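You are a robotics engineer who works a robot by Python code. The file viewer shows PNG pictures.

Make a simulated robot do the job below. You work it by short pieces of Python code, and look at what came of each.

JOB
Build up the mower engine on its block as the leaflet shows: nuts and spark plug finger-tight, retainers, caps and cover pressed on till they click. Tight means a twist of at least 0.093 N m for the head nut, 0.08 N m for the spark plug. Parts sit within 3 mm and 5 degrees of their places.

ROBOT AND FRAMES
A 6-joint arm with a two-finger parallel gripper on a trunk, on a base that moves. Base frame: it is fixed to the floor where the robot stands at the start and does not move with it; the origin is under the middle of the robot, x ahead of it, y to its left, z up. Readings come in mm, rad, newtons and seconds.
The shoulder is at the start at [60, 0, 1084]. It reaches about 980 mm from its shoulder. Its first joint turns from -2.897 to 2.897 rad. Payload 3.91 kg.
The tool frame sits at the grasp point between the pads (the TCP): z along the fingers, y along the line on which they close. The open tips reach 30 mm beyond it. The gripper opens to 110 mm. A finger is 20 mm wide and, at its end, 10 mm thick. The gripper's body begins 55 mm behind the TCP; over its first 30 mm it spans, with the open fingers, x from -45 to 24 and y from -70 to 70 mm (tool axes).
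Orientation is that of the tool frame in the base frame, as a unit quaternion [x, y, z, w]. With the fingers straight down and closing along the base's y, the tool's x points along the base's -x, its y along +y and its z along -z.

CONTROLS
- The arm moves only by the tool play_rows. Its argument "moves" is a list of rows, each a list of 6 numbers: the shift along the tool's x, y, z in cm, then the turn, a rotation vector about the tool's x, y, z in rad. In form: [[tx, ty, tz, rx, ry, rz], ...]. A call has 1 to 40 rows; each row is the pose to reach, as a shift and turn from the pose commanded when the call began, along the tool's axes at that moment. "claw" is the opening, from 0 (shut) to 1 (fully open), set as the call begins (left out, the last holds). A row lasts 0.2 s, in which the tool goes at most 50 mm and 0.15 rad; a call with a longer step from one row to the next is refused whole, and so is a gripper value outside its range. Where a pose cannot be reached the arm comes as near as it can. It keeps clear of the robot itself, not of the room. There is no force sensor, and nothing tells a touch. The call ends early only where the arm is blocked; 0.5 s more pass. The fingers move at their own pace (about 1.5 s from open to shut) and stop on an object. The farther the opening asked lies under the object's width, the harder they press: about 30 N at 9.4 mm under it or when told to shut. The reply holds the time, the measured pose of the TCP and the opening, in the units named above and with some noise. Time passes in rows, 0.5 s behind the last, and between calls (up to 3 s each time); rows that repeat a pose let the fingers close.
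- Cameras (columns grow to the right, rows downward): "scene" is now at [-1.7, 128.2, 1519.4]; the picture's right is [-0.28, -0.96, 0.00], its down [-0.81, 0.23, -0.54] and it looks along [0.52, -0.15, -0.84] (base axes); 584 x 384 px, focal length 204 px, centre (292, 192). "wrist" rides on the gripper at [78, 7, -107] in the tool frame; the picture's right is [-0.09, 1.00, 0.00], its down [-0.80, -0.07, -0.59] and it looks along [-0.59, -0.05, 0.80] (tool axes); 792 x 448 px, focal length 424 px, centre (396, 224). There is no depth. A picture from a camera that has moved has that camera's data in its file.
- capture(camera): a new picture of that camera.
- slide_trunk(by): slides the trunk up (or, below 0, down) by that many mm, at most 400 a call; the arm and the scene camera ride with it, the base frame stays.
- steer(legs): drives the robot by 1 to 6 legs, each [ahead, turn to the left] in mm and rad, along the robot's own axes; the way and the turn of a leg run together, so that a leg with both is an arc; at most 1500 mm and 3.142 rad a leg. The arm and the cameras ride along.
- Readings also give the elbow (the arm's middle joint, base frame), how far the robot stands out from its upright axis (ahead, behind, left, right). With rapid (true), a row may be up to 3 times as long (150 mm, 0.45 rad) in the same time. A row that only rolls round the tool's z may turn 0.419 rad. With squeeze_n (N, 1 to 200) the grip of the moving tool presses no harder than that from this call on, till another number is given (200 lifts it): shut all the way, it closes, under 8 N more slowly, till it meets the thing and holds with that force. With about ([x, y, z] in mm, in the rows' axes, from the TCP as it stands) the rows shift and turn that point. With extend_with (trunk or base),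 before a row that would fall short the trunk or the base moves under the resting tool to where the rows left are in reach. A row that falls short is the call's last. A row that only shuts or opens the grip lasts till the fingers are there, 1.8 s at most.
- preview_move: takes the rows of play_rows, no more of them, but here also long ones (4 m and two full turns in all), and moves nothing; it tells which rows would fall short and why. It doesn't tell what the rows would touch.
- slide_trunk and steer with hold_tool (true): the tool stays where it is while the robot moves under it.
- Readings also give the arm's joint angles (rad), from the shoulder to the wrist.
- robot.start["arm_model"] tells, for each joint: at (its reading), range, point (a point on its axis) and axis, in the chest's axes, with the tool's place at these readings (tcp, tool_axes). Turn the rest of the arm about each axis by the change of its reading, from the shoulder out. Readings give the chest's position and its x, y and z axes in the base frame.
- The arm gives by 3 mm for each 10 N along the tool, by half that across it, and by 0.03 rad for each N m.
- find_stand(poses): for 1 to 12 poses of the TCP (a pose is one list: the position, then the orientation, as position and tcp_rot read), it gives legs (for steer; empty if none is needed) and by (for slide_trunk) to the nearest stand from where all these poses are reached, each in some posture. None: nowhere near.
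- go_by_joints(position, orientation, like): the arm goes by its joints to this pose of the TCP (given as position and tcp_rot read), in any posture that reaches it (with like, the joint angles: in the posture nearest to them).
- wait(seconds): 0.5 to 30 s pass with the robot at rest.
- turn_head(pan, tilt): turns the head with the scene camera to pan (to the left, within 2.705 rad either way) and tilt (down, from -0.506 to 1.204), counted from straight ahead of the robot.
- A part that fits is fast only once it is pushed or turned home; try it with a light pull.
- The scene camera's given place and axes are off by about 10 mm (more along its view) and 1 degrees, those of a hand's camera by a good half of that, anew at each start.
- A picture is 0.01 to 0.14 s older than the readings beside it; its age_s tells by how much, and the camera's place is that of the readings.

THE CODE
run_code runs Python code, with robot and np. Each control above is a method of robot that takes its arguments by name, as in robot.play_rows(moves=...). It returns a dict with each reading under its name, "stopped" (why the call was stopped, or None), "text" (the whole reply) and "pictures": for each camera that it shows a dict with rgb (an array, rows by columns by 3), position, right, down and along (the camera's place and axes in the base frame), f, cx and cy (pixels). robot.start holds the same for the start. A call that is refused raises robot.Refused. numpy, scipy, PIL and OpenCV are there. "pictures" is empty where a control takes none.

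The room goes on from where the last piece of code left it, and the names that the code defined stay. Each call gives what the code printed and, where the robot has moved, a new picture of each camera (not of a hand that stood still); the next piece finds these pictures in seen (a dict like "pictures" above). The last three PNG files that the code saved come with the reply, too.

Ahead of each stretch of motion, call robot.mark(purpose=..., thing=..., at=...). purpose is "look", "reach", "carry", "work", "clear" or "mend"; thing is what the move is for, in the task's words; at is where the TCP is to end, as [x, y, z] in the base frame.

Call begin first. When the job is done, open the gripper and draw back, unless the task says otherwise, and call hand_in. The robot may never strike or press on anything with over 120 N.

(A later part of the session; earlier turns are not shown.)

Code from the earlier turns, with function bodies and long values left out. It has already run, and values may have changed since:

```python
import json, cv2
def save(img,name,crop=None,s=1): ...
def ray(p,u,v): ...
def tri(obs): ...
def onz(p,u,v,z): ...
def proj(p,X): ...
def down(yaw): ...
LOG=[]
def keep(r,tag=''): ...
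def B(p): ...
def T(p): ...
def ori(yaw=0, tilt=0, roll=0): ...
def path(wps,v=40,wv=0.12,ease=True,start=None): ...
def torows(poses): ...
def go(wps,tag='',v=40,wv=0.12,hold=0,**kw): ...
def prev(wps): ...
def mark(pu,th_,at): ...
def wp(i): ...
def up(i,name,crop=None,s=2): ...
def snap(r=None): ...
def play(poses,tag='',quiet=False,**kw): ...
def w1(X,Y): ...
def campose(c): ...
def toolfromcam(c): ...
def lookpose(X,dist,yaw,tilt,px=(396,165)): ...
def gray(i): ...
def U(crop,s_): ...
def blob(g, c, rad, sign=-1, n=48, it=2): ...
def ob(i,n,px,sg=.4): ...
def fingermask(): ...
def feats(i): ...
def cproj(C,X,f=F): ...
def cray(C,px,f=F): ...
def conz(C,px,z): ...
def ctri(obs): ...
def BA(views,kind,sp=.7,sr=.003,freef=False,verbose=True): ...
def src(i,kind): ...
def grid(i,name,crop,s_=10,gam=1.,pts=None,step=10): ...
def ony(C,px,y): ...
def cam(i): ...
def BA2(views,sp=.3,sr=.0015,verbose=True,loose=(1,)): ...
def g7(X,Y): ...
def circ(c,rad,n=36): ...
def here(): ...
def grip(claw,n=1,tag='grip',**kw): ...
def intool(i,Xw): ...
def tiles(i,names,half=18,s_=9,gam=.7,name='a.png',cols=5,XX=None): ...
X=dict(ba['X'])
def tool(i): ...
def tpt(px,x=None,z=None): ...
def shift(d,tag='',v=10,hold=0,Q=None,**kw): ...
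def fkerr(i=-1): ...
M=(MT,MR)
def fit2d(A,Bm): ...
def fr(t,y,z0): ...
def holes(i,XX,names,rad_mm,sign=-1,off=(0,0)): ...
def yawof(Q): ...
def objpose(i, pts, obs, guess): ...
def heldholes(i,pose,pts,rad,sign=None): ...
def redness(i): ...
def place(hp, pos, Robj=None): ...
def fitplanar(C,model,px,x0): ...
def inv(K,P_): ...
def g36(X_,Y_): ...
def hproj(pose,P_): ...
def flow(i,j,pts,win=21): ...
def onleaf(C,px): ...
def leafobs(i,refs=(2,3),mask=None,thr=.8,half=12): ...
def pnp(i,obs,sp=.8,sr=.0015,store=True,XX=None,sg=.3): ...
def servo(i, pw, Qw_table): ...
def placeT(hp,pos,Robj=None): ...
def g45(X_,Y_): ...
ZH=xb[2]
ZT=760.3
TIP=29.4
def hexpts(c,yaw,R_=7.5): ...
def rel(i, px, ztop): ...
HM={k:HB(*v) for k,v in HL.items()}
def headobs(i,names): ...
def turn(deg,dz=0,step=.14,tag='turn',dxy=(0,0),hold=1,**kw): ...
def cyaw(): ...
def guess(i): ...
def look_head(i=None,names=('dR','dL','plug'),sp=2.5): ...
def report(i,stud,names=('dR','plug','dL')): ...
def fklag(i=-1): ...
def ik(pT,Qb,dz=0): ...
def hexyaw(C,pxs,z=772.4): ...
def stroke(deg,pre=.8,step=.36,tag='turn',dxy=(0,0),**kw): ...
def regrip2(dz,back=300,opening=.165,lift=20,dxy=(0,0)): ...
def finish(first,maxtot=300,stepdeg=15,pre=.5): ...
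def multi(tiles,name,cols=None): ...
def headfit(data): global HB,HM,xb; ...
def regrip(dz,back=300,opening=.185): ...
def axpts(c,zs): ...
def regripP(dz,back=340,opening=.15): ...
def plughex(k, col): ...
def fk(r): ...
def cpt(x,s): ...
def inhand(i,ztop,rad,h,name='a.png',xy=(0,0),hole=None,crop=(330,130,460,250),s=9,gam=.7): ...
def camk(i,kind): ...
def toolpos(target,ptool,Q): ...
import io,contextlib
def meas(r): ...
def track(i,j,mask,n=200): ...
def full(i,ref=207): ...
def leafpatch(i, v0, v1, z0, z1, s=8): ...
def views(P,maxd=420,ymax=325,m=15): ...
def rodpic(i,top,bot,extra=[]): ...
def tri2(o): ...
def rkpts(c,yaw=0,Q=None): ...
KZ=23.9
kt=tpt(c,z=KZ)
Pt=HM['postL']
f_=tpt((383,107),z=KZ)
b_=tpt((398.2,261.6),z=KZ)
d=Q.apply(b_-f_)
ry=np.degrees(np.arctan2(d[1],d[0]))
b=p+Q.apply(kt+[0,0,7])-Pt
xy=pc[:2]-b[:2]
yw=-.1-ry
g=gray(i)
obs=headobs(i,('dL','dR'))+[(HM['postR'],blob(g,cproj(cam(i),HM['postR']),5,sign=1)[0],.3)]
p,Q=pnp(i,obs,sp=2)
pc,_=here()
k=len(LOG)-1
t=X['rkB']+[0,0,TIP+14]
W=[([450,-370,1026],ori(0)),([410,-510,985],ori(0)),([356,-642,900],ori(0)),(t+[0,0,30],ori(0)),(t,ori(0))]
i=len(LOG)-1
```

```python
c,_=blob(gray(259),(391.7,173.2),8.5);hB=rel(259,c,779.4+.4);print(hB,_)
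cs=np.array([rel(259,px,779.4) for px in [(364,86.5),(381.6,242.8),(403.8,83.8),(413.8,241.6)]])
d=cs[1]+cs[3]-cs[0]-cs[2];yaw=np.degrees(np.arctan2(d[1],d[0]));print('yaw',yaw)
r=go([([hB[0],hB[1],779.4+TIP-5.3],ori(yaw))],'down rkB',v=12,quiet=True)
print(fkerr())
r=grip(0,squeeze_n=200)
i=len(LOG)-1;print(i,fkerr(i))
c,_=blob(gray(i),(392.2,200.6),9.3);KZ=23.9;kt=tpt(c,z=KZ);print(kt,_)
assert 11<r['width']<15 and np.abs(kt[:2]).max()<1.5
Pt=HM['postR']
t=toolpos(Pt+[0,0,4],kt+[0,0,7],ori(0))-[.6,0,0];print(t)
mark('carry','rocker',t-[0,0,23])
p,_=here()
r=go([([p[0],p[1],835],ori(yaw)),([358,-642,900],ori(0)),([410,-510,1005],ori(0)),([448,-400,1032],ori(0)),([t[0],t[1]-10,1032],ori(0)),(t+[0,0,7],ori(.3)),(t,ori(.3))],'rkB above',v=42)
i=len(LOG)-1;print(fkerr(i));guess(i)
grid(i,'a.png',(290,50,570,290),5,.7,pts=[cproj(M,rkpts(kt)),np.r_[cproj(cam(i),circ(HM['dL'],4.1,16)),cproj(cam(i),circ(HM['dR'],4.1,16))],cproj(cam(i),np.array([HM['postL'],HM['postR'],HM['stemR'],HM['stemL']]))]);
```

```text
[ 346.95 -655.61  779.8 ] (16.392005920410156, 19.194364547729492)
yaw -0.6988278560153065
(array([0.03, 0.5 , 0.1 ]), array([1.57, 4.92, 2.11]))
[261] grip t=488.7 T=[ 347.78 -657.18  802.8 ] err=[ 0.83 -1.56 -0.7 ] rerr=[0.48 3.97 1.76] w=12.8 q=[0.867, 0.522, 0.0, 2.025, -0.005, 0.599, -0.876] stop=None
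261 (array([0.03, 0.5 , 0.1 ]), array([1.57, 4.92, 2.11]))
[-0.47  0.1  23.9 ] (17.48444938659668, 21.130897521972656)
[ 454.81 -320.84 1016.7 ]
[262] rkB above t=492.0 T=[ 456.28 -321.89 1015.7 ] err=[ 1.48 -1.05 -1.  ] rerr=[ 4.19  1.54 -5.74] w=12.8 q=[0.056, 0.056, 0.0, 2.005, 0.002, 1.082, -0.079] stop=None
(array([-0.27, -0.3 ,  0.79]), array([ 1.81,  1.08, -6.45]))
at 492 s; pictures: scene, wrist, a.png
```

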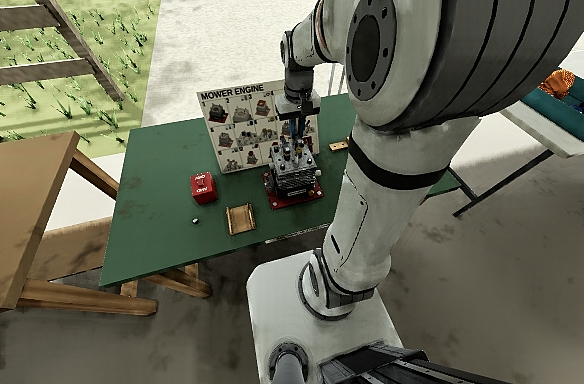

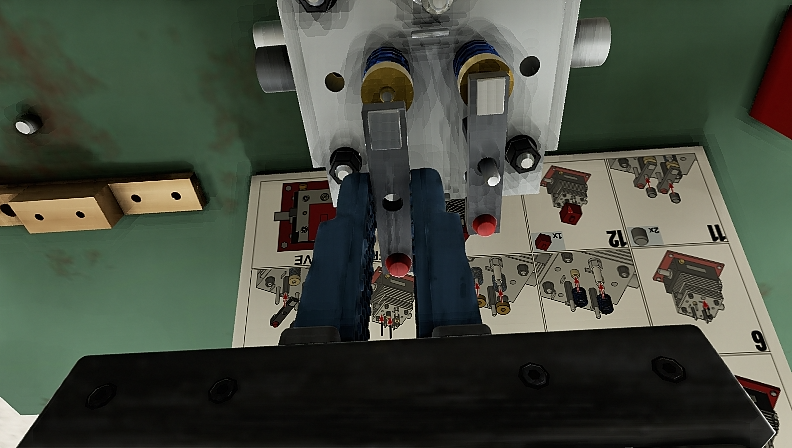

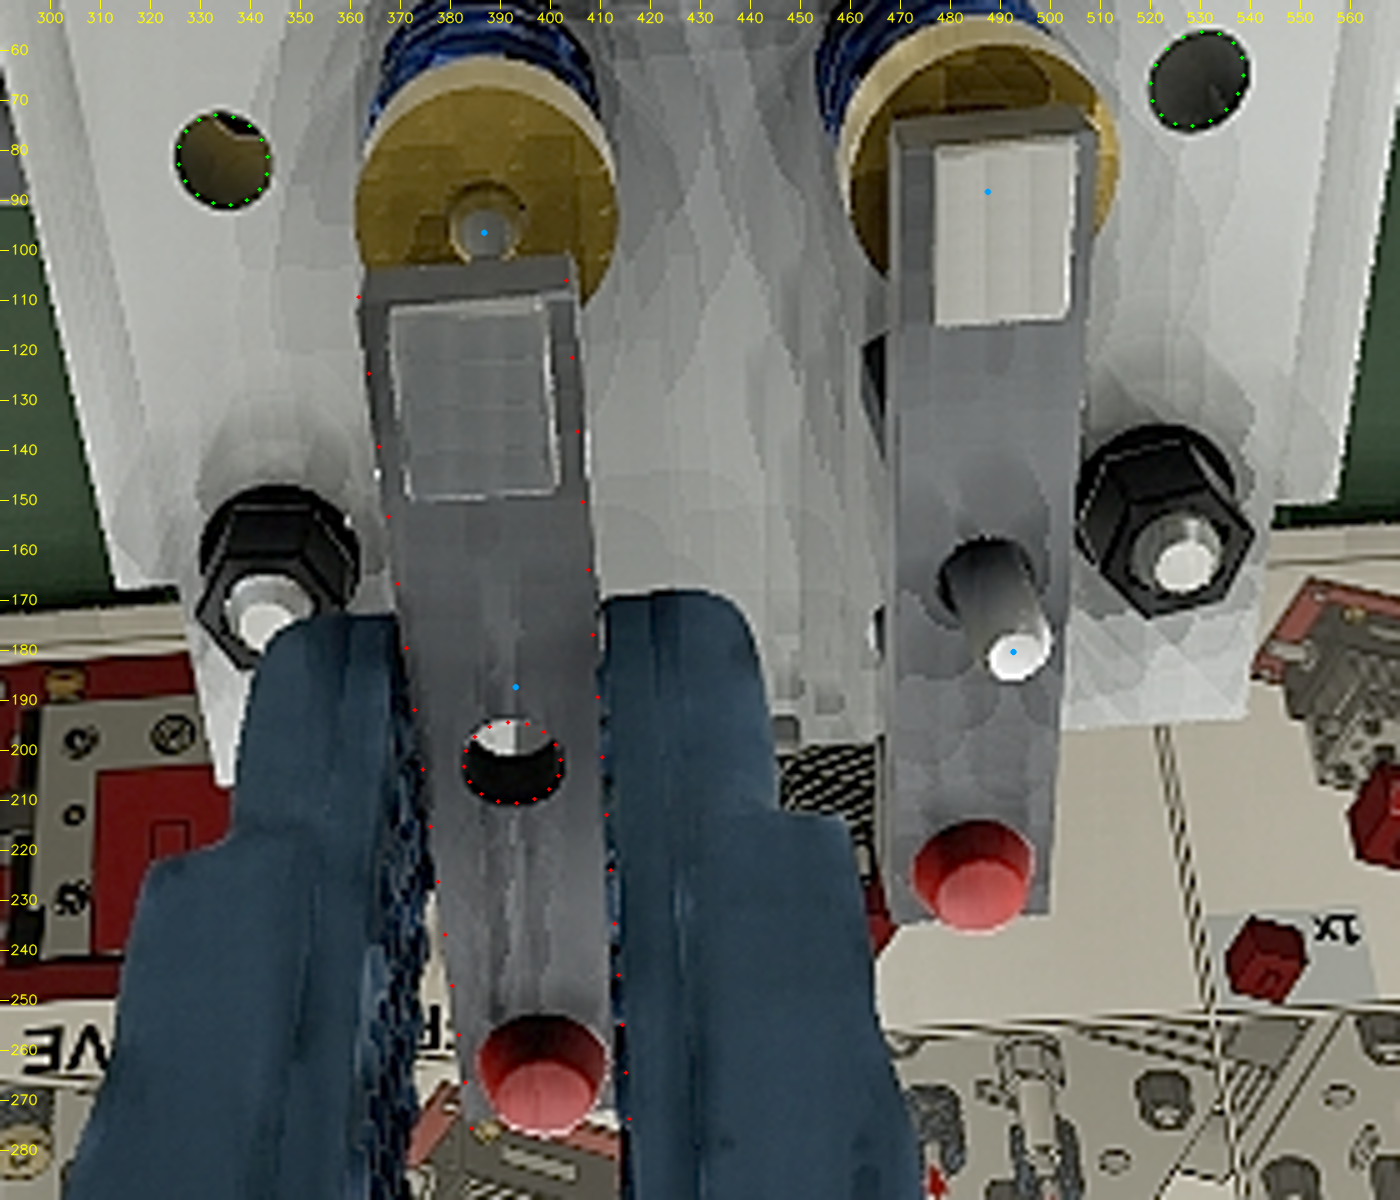

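```python
i=262;g=gray(i)
obs=headobs(i,('dL','dR'))+[(HM['postL'],blob(g,(493.3,181.2),4.8,sign=1)[0],.3)]
p,Q=pnp(i,obs,sp=1.2)
f_=tpt((383.3,109),z=KZ);b_=tpt((398.4,263.5),z=KZ)
d=Q.apply(b_-f_);ry=np.degrees(np.arctan2(d[1],d[0]));print('rocker yaw',ry)
b=p+Q.apply(kt+[0,0,7])-Pt;print(b)
pc,_=here();xy=pc[:2]-b[:2];yw=.3-.1-ry
r=go([([*xy,pc[2]-2.5],ori(yw)),([*xy,pc[2]-b[2]-12],ori(yw))],'rkB on stud',v=4)
i=len(LOG)-1;e=fkerr(i);print(e)
assert e[0][2]<1.6
r=go([([*xy,ZH+30.9+34.8],ori(yw))],'rkB home',v=3)
i=len(LOG)-1;print(fkerr(i));guess(i);g=gray(i)
obs=headobs(i,('dL','dR'))+[(HM['postL'],blob(g,cproj(cam(i),HM['postL']),5,sign=1)[0],.3)]
p,Q=pnp(i,obs,sp=2)
print('bottom',p+Q.apply(kt+[0,0,7])-[Pt[0],Pt[1],ZH],'dz',p[2]-here()[0][2])
grid(i,'a.png',(290,60,570,300),5,.7,pts=[cproj(M,rkpts(kt)),np.r_[cproj(cam(i),circ(HM['dL'],4.1,16)),cproj(cam(i),circ(HM['dR'],4.1,16))],cproj(cam(i),np.array([HM['postL'],HM['postR'],HM['stemR'],HM['stemL']]))]);
```

```text
pnp[262] p=[ 454.7  -321.08 1016.84] d=[-0.11 -0.23  0.13  0.13 -0.32  0.79] n=3 med=0.15 res=[ 0.2 -0.  -0.1  0.2 -0.1 -0.2]
rocker yaw -0.39907468349247743
[-0.73 -0.17  4.13]
[263] rkB on stud t=493.5 T=[ 457.44 -322.67  999.2 ] err=[ 1.9  -2.   -1.37] rerr=[ 2.2   1.77 -0.79] w=12.8 q=[0.056, 0.075, 0.0, 2.03, 0.002, 1.038, -0.087] stop=None
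(array([ 0.02, -0.57,  0.61]), array([ 1.8 ,  1.28, -3.74]))
[264] rkB home t=494.6 T=[ 456.35 -321.6   993.6 ] err=[ 0.82 -0.93  0.9 ] rerr=[ 1.99 -0.22 -0.79] w=12.8 q=[0.056, 0.082, 0.0, 2.04, 0.002, 1.019, -0.087] stop=None
(array([ 0.49, -0.61,  2.42]), array([ 1.59, -1.01, -3.77]))
pnp[264] p=[ 455.54 -321.09  994.54] d=[ 0.01 -0.41  1.84 -0.26 -0.39  1.14] n=3 med=0.12 res=[ 0.1 -0.  -0.1  0.2 -0.  -0.2]
bottom [ 0.18 -0.2  36.64] dz 1.83996580495716
at 495 s; pictures: scene, wrist, a.png
```

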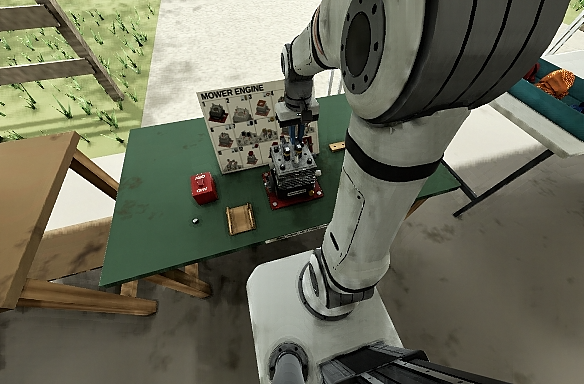

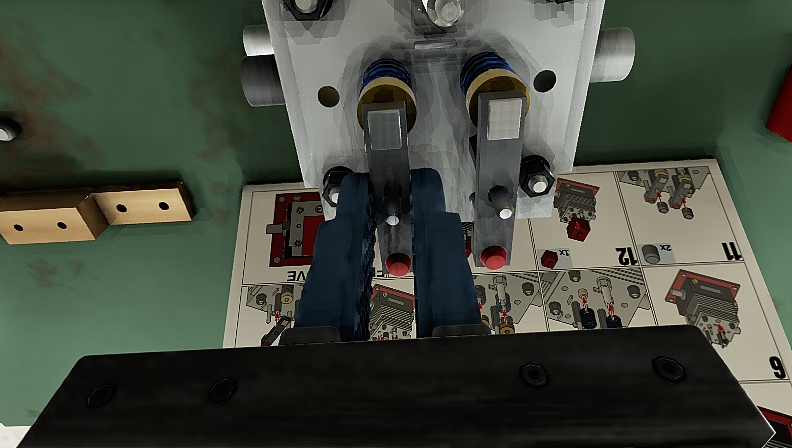

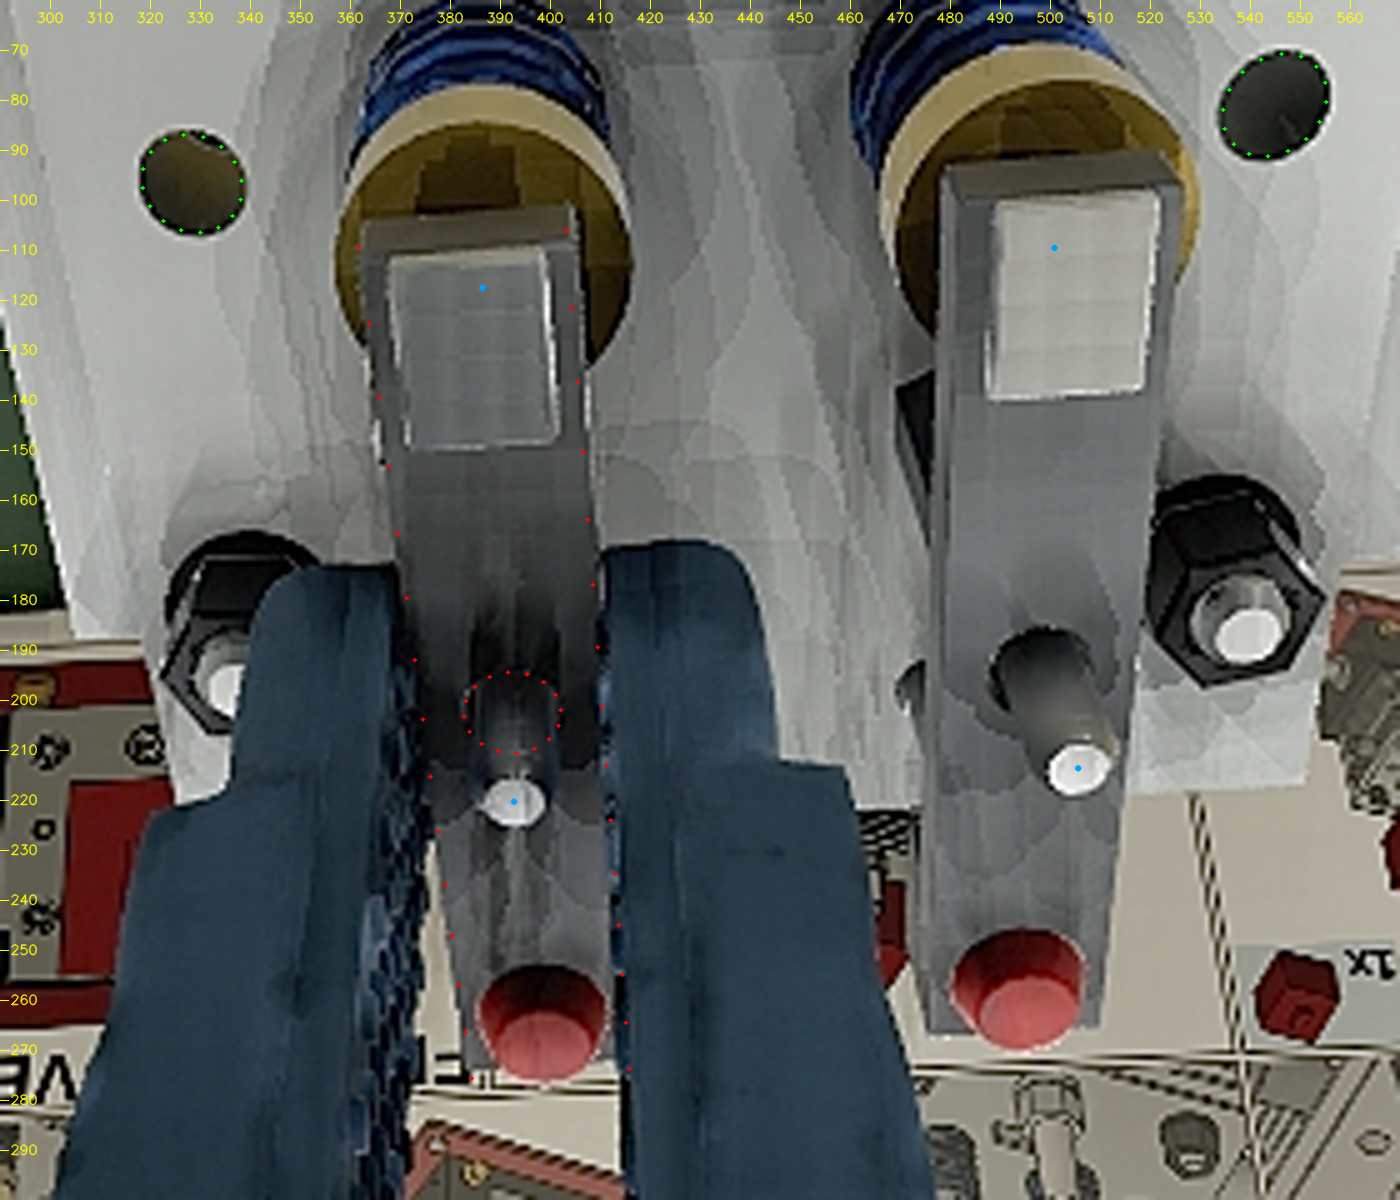

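```python
ts=[]
for P in (X['cap1'],np.array([365,30,773.7])):
    V=views(P,520);print(V[:14])
    used=[]
    for d,k,px,az in V:
        if any(abs(az-a)<6 and abs(d-dd)<25 for a,dd in used): continue
        used.append((az,d))
        t=grid(k,None,(px[0]-30,px[1]-30,px[0]+30,px[1]+30),6.5,.6,pts=[cproj(cam(k),P)]);cv2.putText(t,f'{k}',(60,t.shape[0]-8),0,.7,(255,0,255),2);ts.append(t)
        if len(used)==10: break
multi(ts,'a.png',5)
```

```text
[(198, 184, [263, 302], -28), (198, 185, [263, 302], -28), (218, 183, [280, 261], -27), (243, 126, [444, 316], 28), (247, 231, [246, 36], -106), (247, 232, [246, 36], -106), (268, 230, [258, 27], -106), (295, 233, [270, 16], -106), (440, 75, [356, 308], -31), (466, 52, [51, 217], -59), (474, 70, [119, 277], -61), (483, 224, [15, 174], -66), (483, 225, [16, 175], -66), (483, 227, [15, 176], -66)]
[(278, 25, [584, 188], 44), (323, 35, [158, 134], -45), (438, 106, [38, 161], 110), (448, 105, [50, 153], 110), (464, 121, [225, 308], 103), (464, 122, [226, 308], 103), (465, 80, [99, 242], 122), (465, 113, [225, 308], 103), (465, 114, [225, 308], 103), (465, 117, [227, 309], 103), (465, 118, [226, 308], 103), (466, 109, [227, 305], 103), (466, 110, [227, 306], 103), (475, 79, [108, 233], 122)]
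at 495 s; pictures: a.png
```

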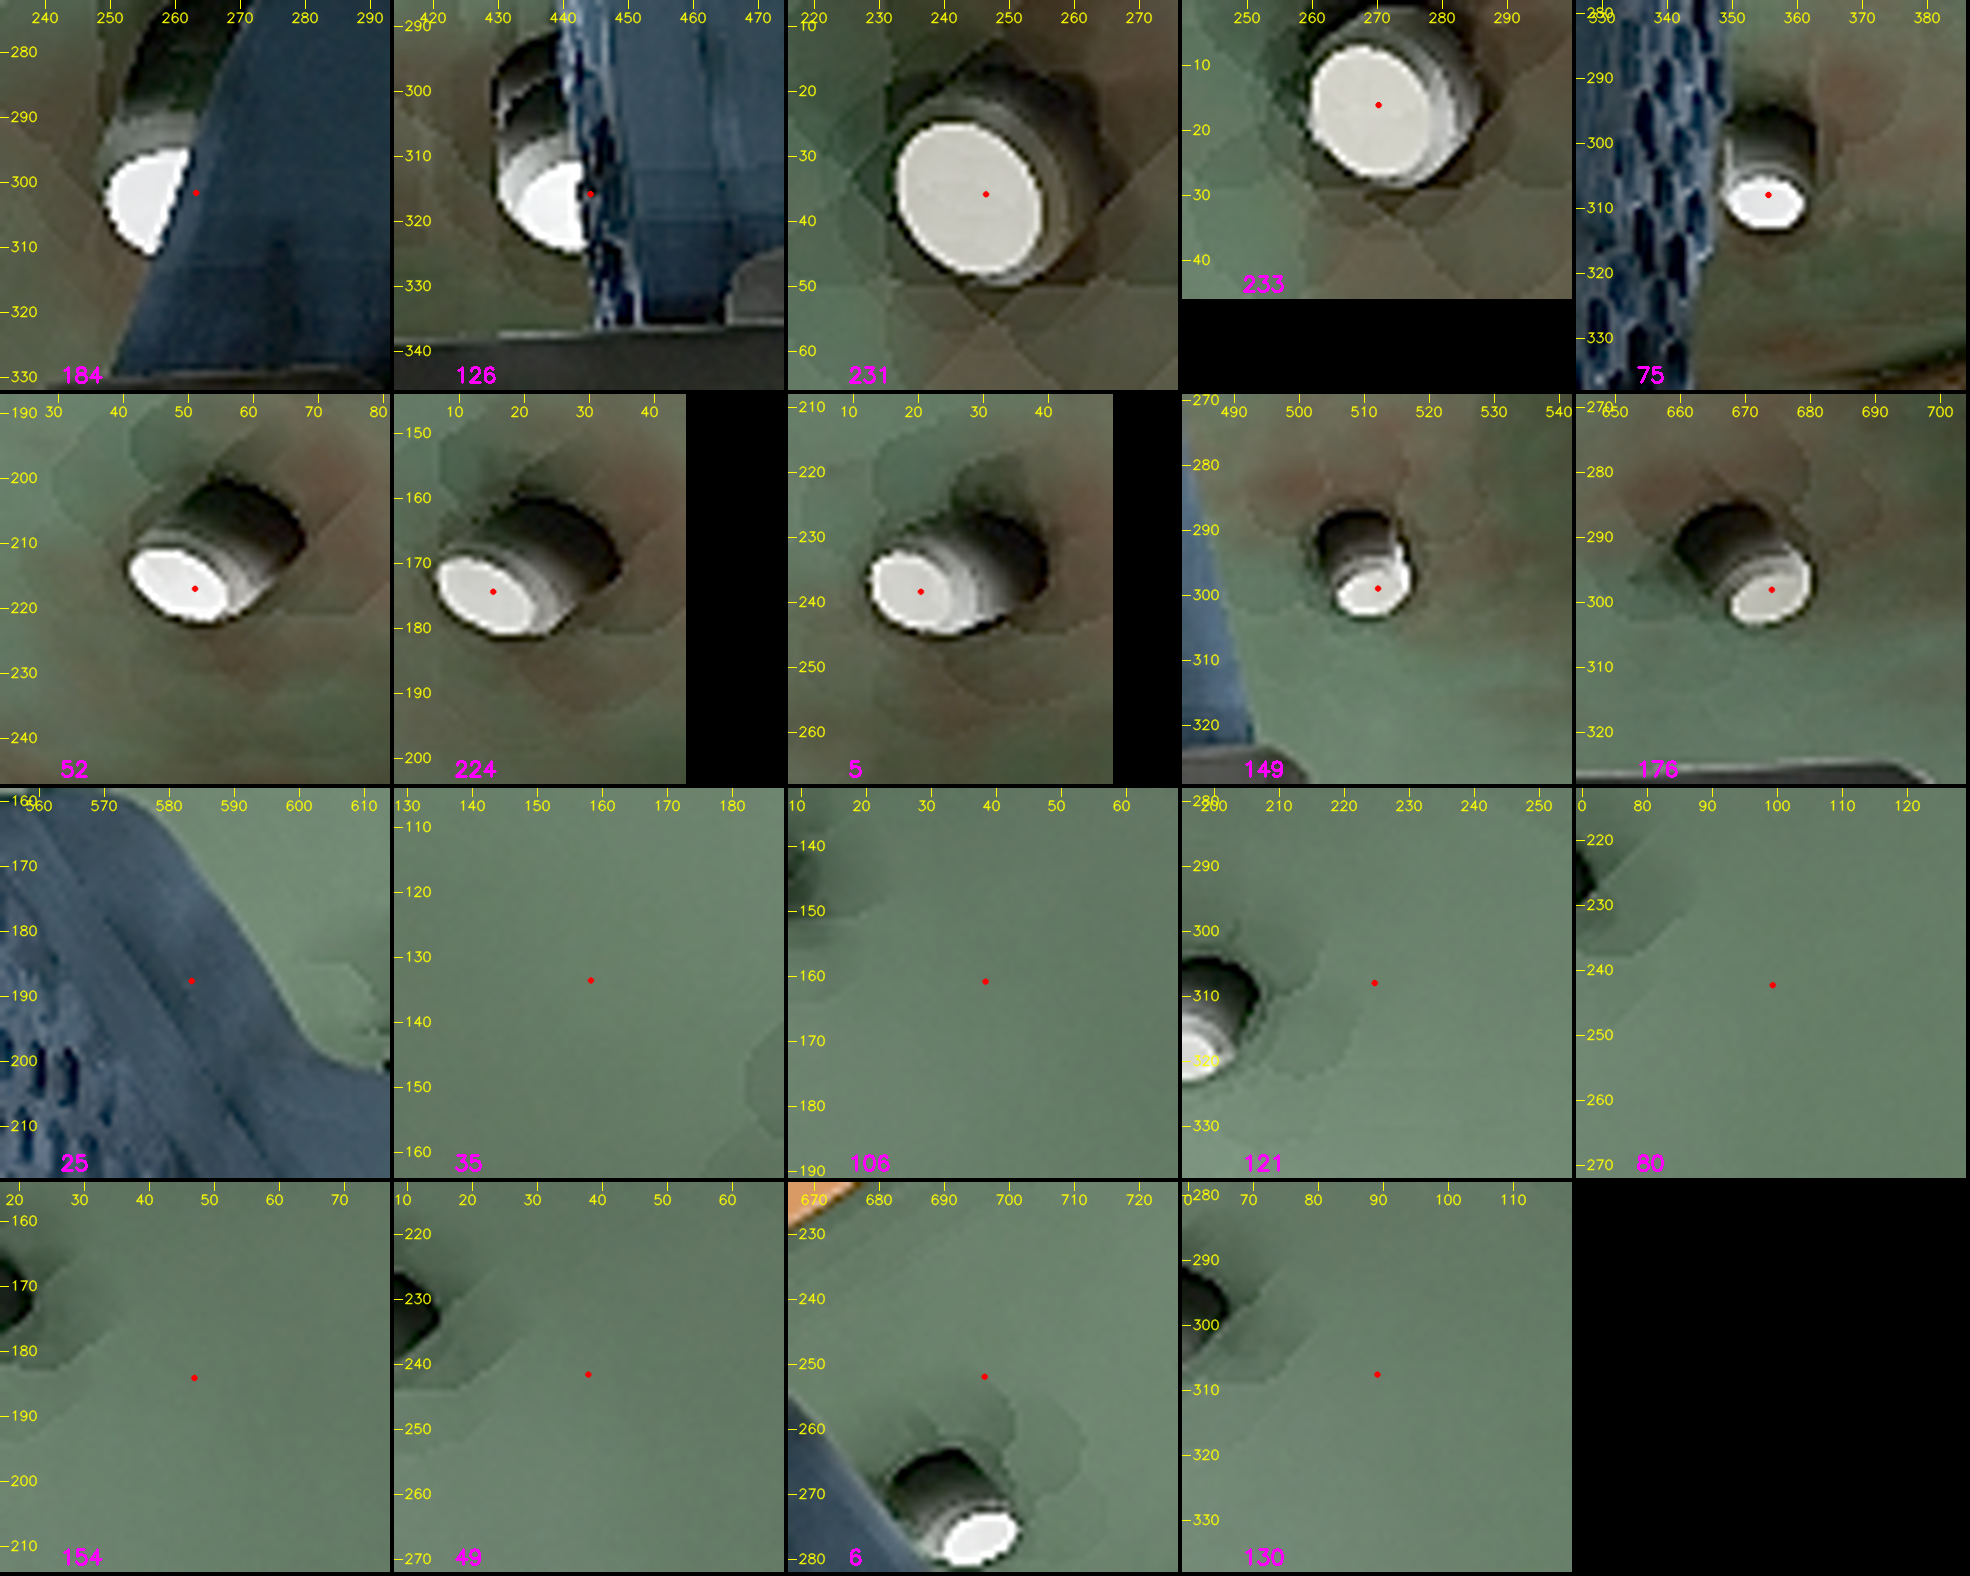

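```python
o=[(231,(243.6,36.3)),(233,(268.7,17)),(75,(355,309)),(52,(48.5,216.3)),(224,(14,175)),(5,(19,238)),(149,(511,299.7)),(176,(673.2,299.3)),(184,(259,303))]
x,e=ctri([(cam(k),px) for k,px in o]);print(x,e);X['cap1']=x
print([conz(cam(k),px,x[2]) for k,px in [(6,(695.6,276.7)),(121,(196,319))]])
X['cap2']=np.mean([conz(cam(k),px,x[2]) for k,px in [(6,(695.6,276.7)),(121,(196,319))]],0)
def cappts(c,H=15):
    c=np.asarray(c);return [circ(c,5.7,20),circ(c-[0,0,3.5],7.5,24),circ(c-[0,0,H],7.5,24)]
ts=[]
for k,px in [(231,(243.6,36.3)),(75,(355,309)),(52,(48.5,216.3)),(224,(14,175)),(184,(259,303)),(126,(441,317.8))]:
    c=conz(cam(k),px,ZT+15)
    ts.append(grid(k,None,(px[0]-22,px[1]-32,px[0]+28,px[1]+18),12,.5,pts=[cproj(cam(k),a) for a in cappts(c)]))
multi(ts,'a.png',3)
```

```text
[ 493.23 -648.44  774.65] [[0.4, -0.1], [-0.5, -0.6], [-0.3, -0.6], [0.6, 0.6], [-0.8, -0.8], [-0.4, -0.0], [0.8, 0.4], [0.7, 0.2], [1.8, -1.0]]
[array([382.1 ,  61.08, 774.65]), array([379.29,  63.01, 774.65])]
at 495 s; pictures: a.png
```

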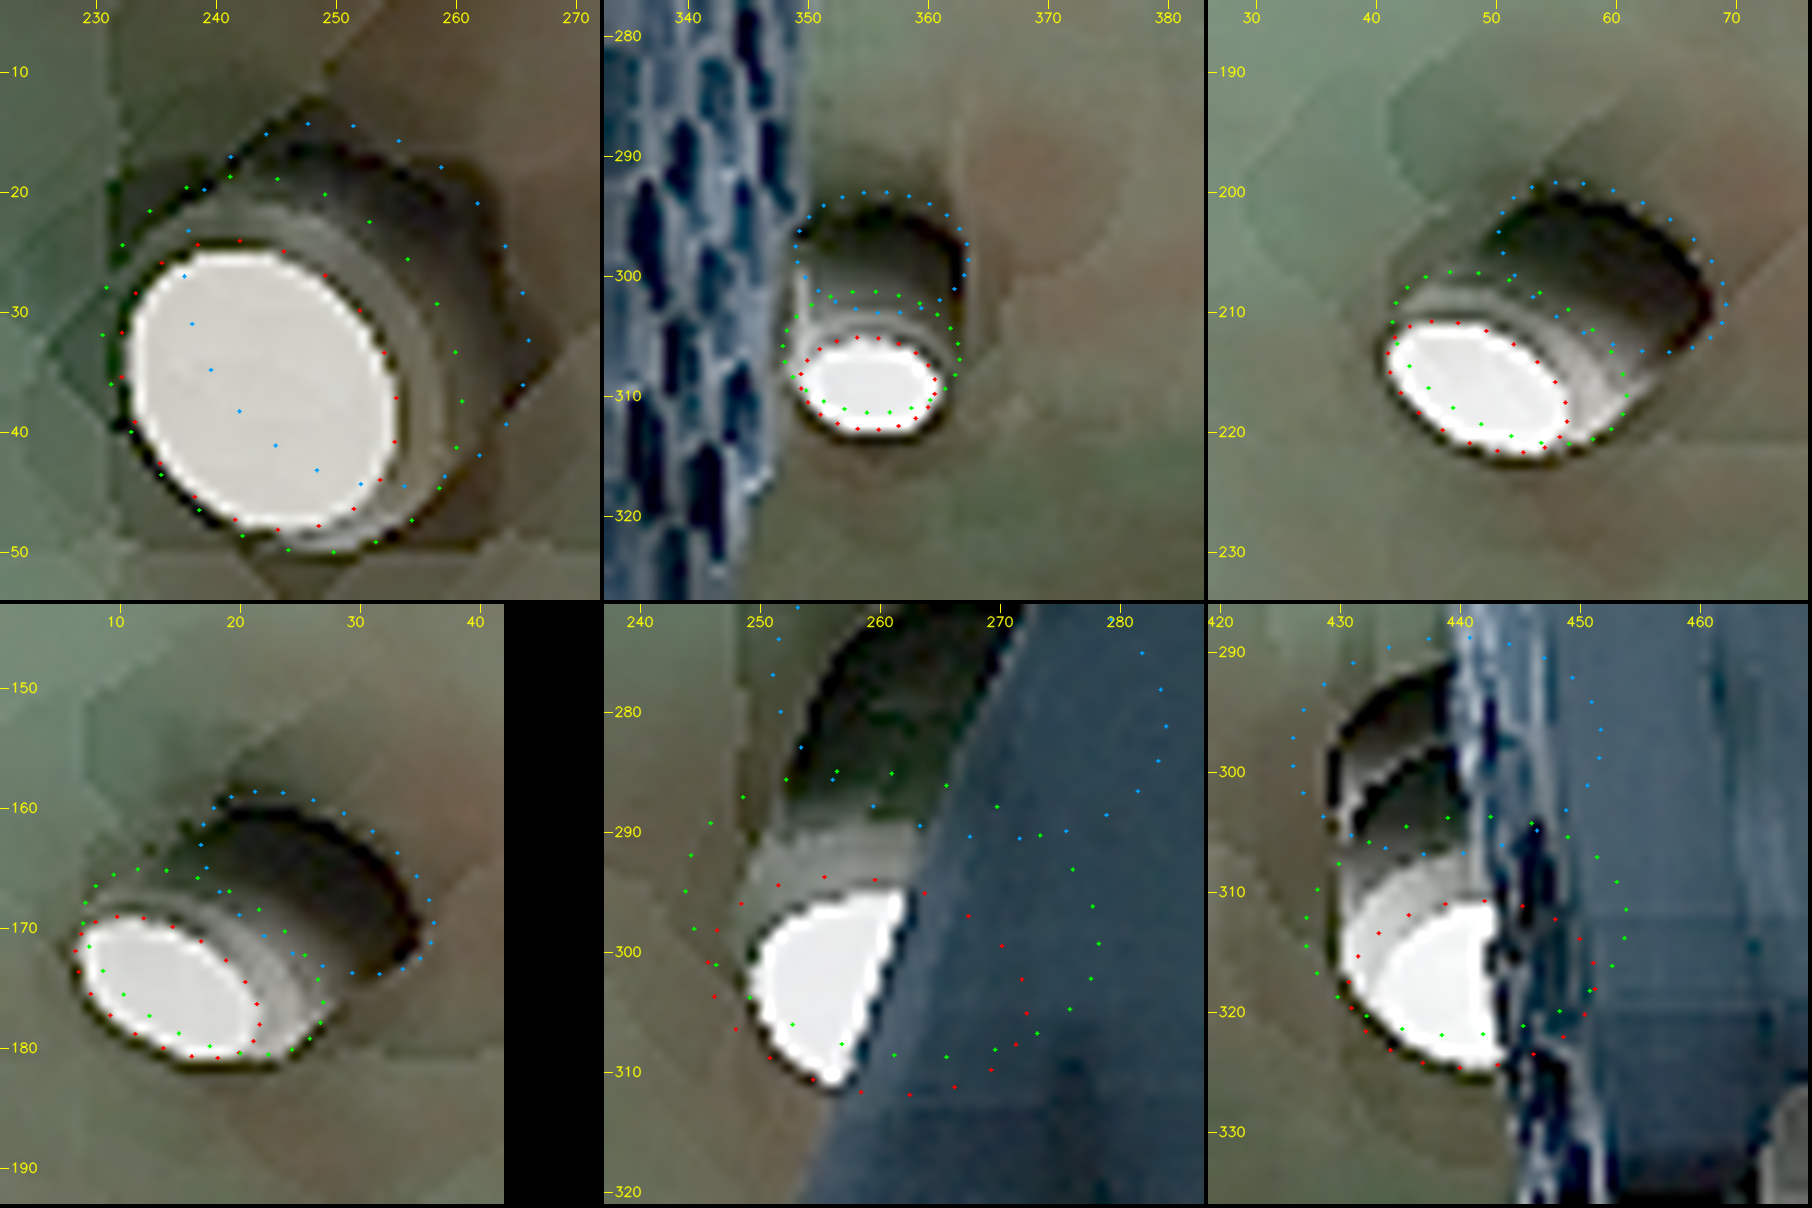

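```python
pc,_=here()
mark('clear','rocker',[pc[0],pc[1],1022])
r=grip(.2,quiet=True)
r=go([([pc[0],pc[1],1022],ori(yw))],'rise',v=16,quiet=True)
k=len(LOG)-1;guess(k)
with contextlib.redirect_stdout(io.StringIO()): look_head(k,sp=1.2,names=('dL','dR'))
X['cap1']=np.array([493.2,-648.4,ZT+14])
t=X['cap1']+[0,0,TIP+10]
W=[([462,-400,1024],ori(0)),([478,-520,980],ori(0)),([491,-636,895],ori(0)),(t+[0,0,30],ori(0)),(t,ori(0))]
mark('reach','cap',[493.2,-648.4,ZT+TIP+3])
r=go(W,'pre cap1',v=45,claw=.24)
i=len(LOG)-1;print(i,fkerr(i))
def cappts(c,H=14):
    c=np.asarray(c);return [circ(c,5.5,20),circ(c-[0,0,2],7,24),circ(c-[0,0,H],7,24)]
multi([grid(k,None,(340,50,530,260),5.5,.8,pts=[cproj(cam(k),np.r_[rkpts([*HM['postR'][:2],ZH+43.2]),rkpts([*HM['postL'][:2],ZH+43.2])])]),
grid(i,None,(355,135,430,215),11,.6,pts=[cproj(cam(i),a) for a in cappts(X['cap1'])])],'a.png',2)
```

```text
[267] pre cap1 t=498.8 T=[ 494.76 -650.88  813.8 ] err=[ 1.56 -2.48  0.1 ] rerr=[ 1.99 -0.23 -2.49] w=26.1 q=[0.66, 0.681, 0.0, 1.672, 0.002, 0.792, -0.684] stop=None
267 (array([ 0.48, -0.51,  0.29]), array([ 3.19,  1.79, -0.65]))
at 499 s; pictures: scene, wrist, a.png
```

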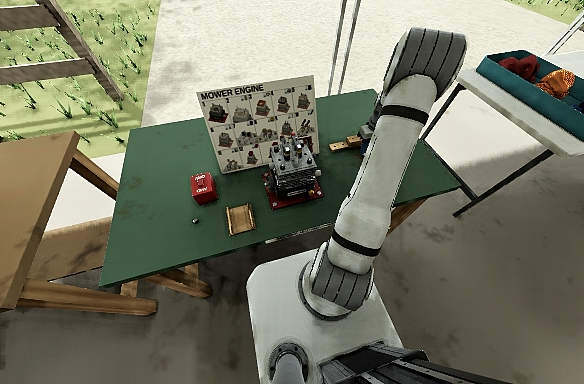

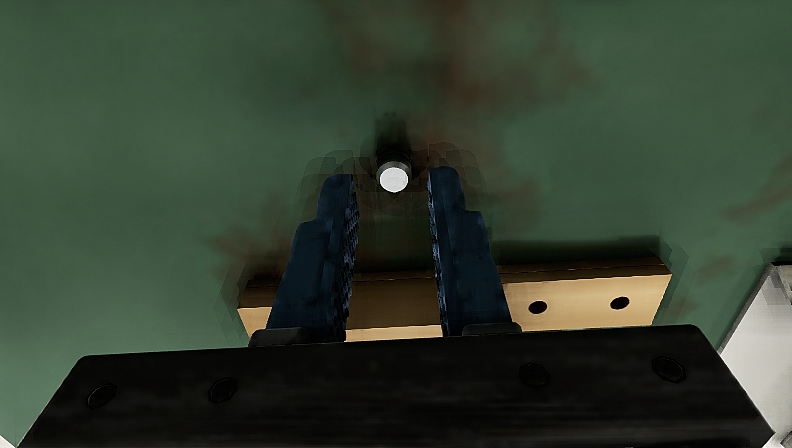

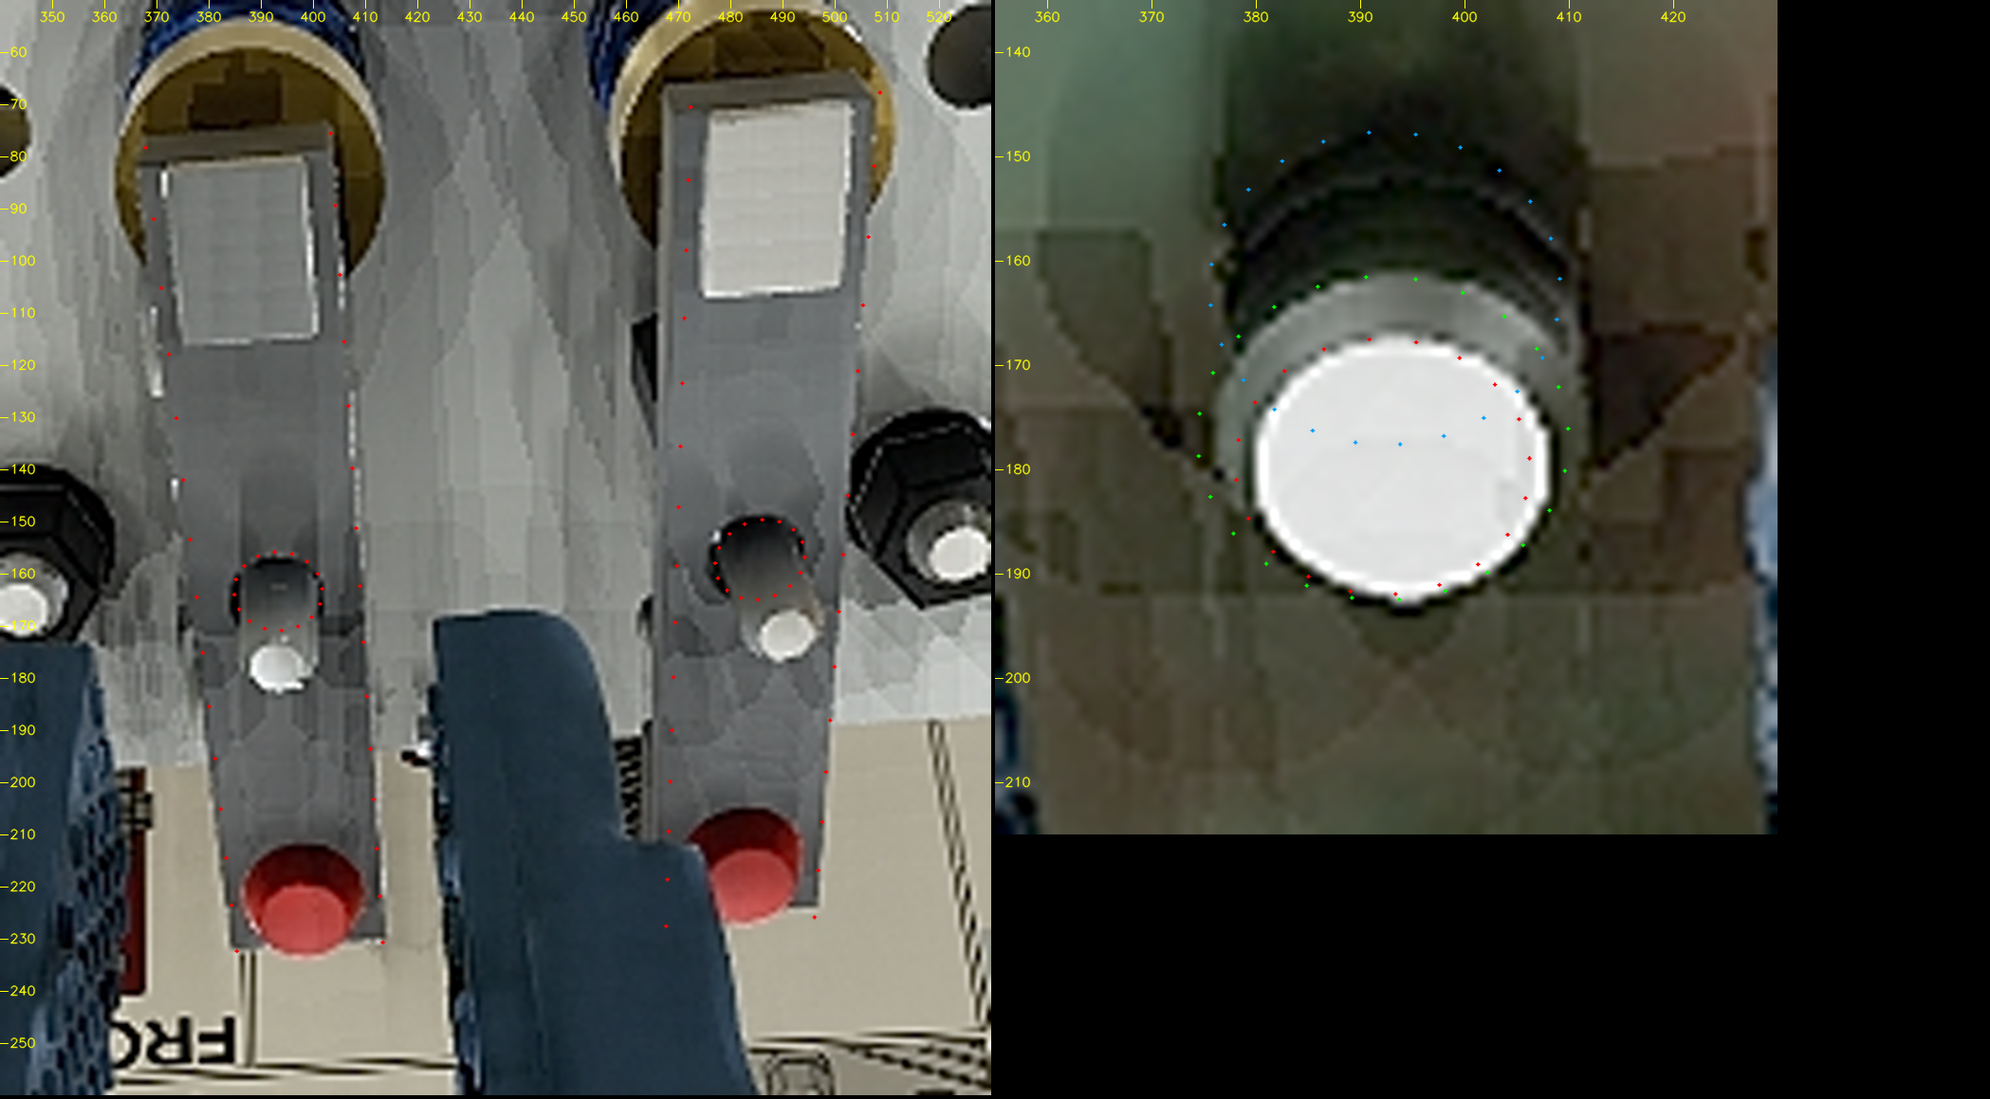

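```python
c,_=blob(gray(267),(394,179.7),13.2,sign=1);h=rel(267,c,ZT+14);print(h,_)
r=go([([h[0],h[1],ZT+TIP+3],ori(0))],'down cap1',v=12,quiet=True)
print(fkerr())
r=grip(0,squeeze_n=200)
k=len(LOG)-1;print(k,fkerr(k))
CZ=TIP+3-14
assert 10<r['width']<15
Pt=HM['postR']
t=toolpos(Pt+[0,0,4],[0,0,CZ+14],ori(0));print(t)
mark('carry','cap',t-[0,0,15.5])
p,_=here()
r=go([([p[0],p[1],830],ori(0)),([491,-636,895],ori(0)),([475,-510,1003],ori(0)),([460,-400,1032],ori(0)),([t[0],t[1]-10,1032],ori(0)),(t+[0,0,7],ori(0)),(t,ori(0))],'cap1 above',v=42)
i=len(LOG)-1;print(fkerr(i));guess(i)
def capt(ct): return [cproj(M,a) for a in (circ(ct,5.5,20),circ(ct+[0,0,2],7,24),circ(ct+[0,0,14],7,24))]
multi([grid(j,None,(355,155,430,235),11,.6,pts=capt(np.array([0,0,CZ]))) for j in (k,i)],'a.png',2)
```

```text
[ 493.17 -647.68  774.3 ] (24.624181747436523, 28.367414474487305)
(array([ 0.2 , -0.99,  1.2 ]), array([ 1.76,  0.09, -0.7 ]))
[269] grip t=500.3 T=[ 494.59 -649.4   791.7 ] err=[ 1.42 -1.72 -1.  ] rerr=[ 0.    0.   -2.49] w=12.6 q=[0.66, 0.712, 0.0, 1.681, 0.002, 0.75, -0.684] stop=None
269 (array([ 0.17, -0.97,  1.06]), array([ 1.88,  0.28, -0.7 ]))
[ 455.87 -320.75 1018.2 ]
[270] cap1 above t=503.3 T=[ 456.5  -320.51 1016.6 ] err=[ 0.63  0.24 -1.6 ] rerr=[ 0.23  1.99 -2.49] w=12.6 q=[0.052, 0.058, 0.0, 2.0, 0.003, 1.084, -0.079] stop=None
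(array([0.23, 1.29, 0.16]), array([2.53, 0.13, 2.32]))
at 503 s; pictures: scene, wrist, a.png
```

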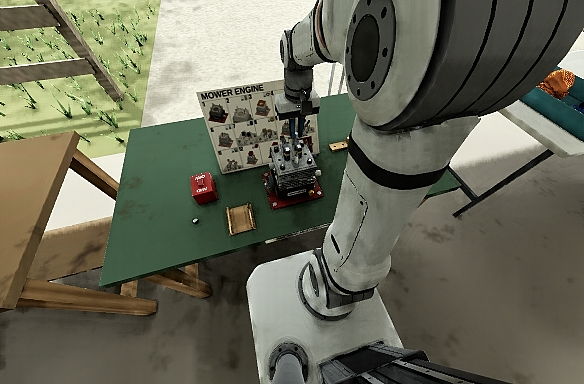

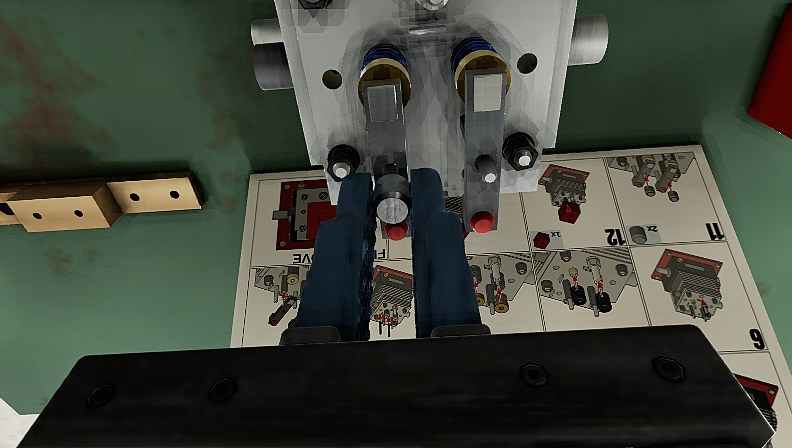

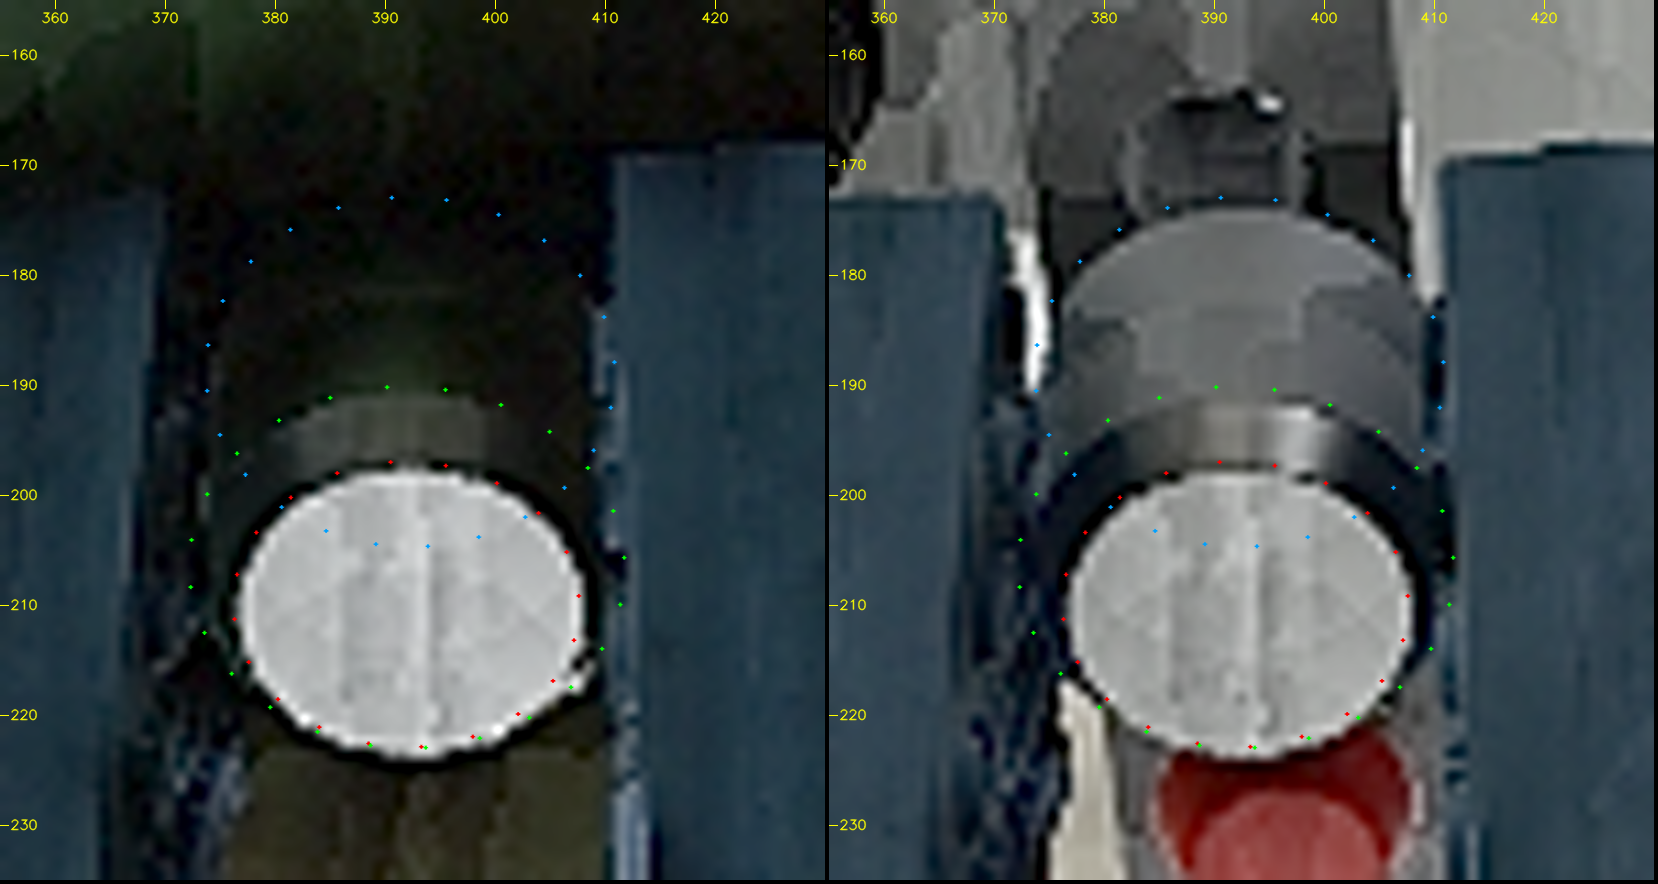

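```python
i=270;g=gray(i)
c,_=blob(g,(392.4,210.7),14.5,sign=1);ct=tpt(c,z=CZ);print(ct)
def hp(i,other,sp=1.2):
    guess(i);g=gray(i)
    with contextlib.redirect_stdout(io.StringIO()):
        for _ in range(2):
            obs=headobs(i,('dL','dR'))+[(P_,blob(g,cproj(cam(i),P_),rad,sign=1)[0],.3) for P_,rad in other]
            p,Q=pnp(i,obs,sp=sp)
    return p,Q
def capseat(i,other,sp=3):
    p,Q=hp(i,other,sp);b=p+Q.apply(ct+[0,0,14])-[Pt[0],Pt[1],ZH];dz=p[2]-T(LOG[i][1]['cmd'][0])[2]
    print(f'  [{i}] cap bottom {b} dz={dz:.2f} fk={fkerr(i)[0]} w={LOG[i][1]["width"]}');return b,dz
oth=[(HM['postL'],4.9)]
b,dz=capseat(i,oth,1.2)
pc,_=here();xy=pc[:2]-b[:2]-[.1,0]
z0=ZH+43.3+CZ+14-.3
r=go([([*xy,pc[2]-2.5],ori(0)),([*xy,z0+3],ori(0))],'cap on stud',v=3.5)
i=len(LOG)-1;b,dz=capseat(i,oth)
grid(i,'a.png',(345,135,440,245),9,.6,pts=capt(ct));
```

```text
[-0.3  0.1 18.4]
  [270] cap bottom [ 0.14  0.85 58.41] dz=-0.39 fk=[0.23 1.29 0.16] w=12.6
[271] cap on stud t=505.0 T=[ 456.41 -322.23 1005.6 ] err=[ 0.78 -0.63  0.2 ] rerr=[ 4.2   1.53 -2.49] w=12.6 q=[0.059, 0.07, 0.0, 2.019, 0.007, 1.054, -0.086] stop=None
  [271] cap bottom [-0.13 -0.38 46.91] dz=0.91 fk=[0.36 0.02 1.7 ] w=12.6
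at 505 s; pictures: scene, wrist, a.png
```

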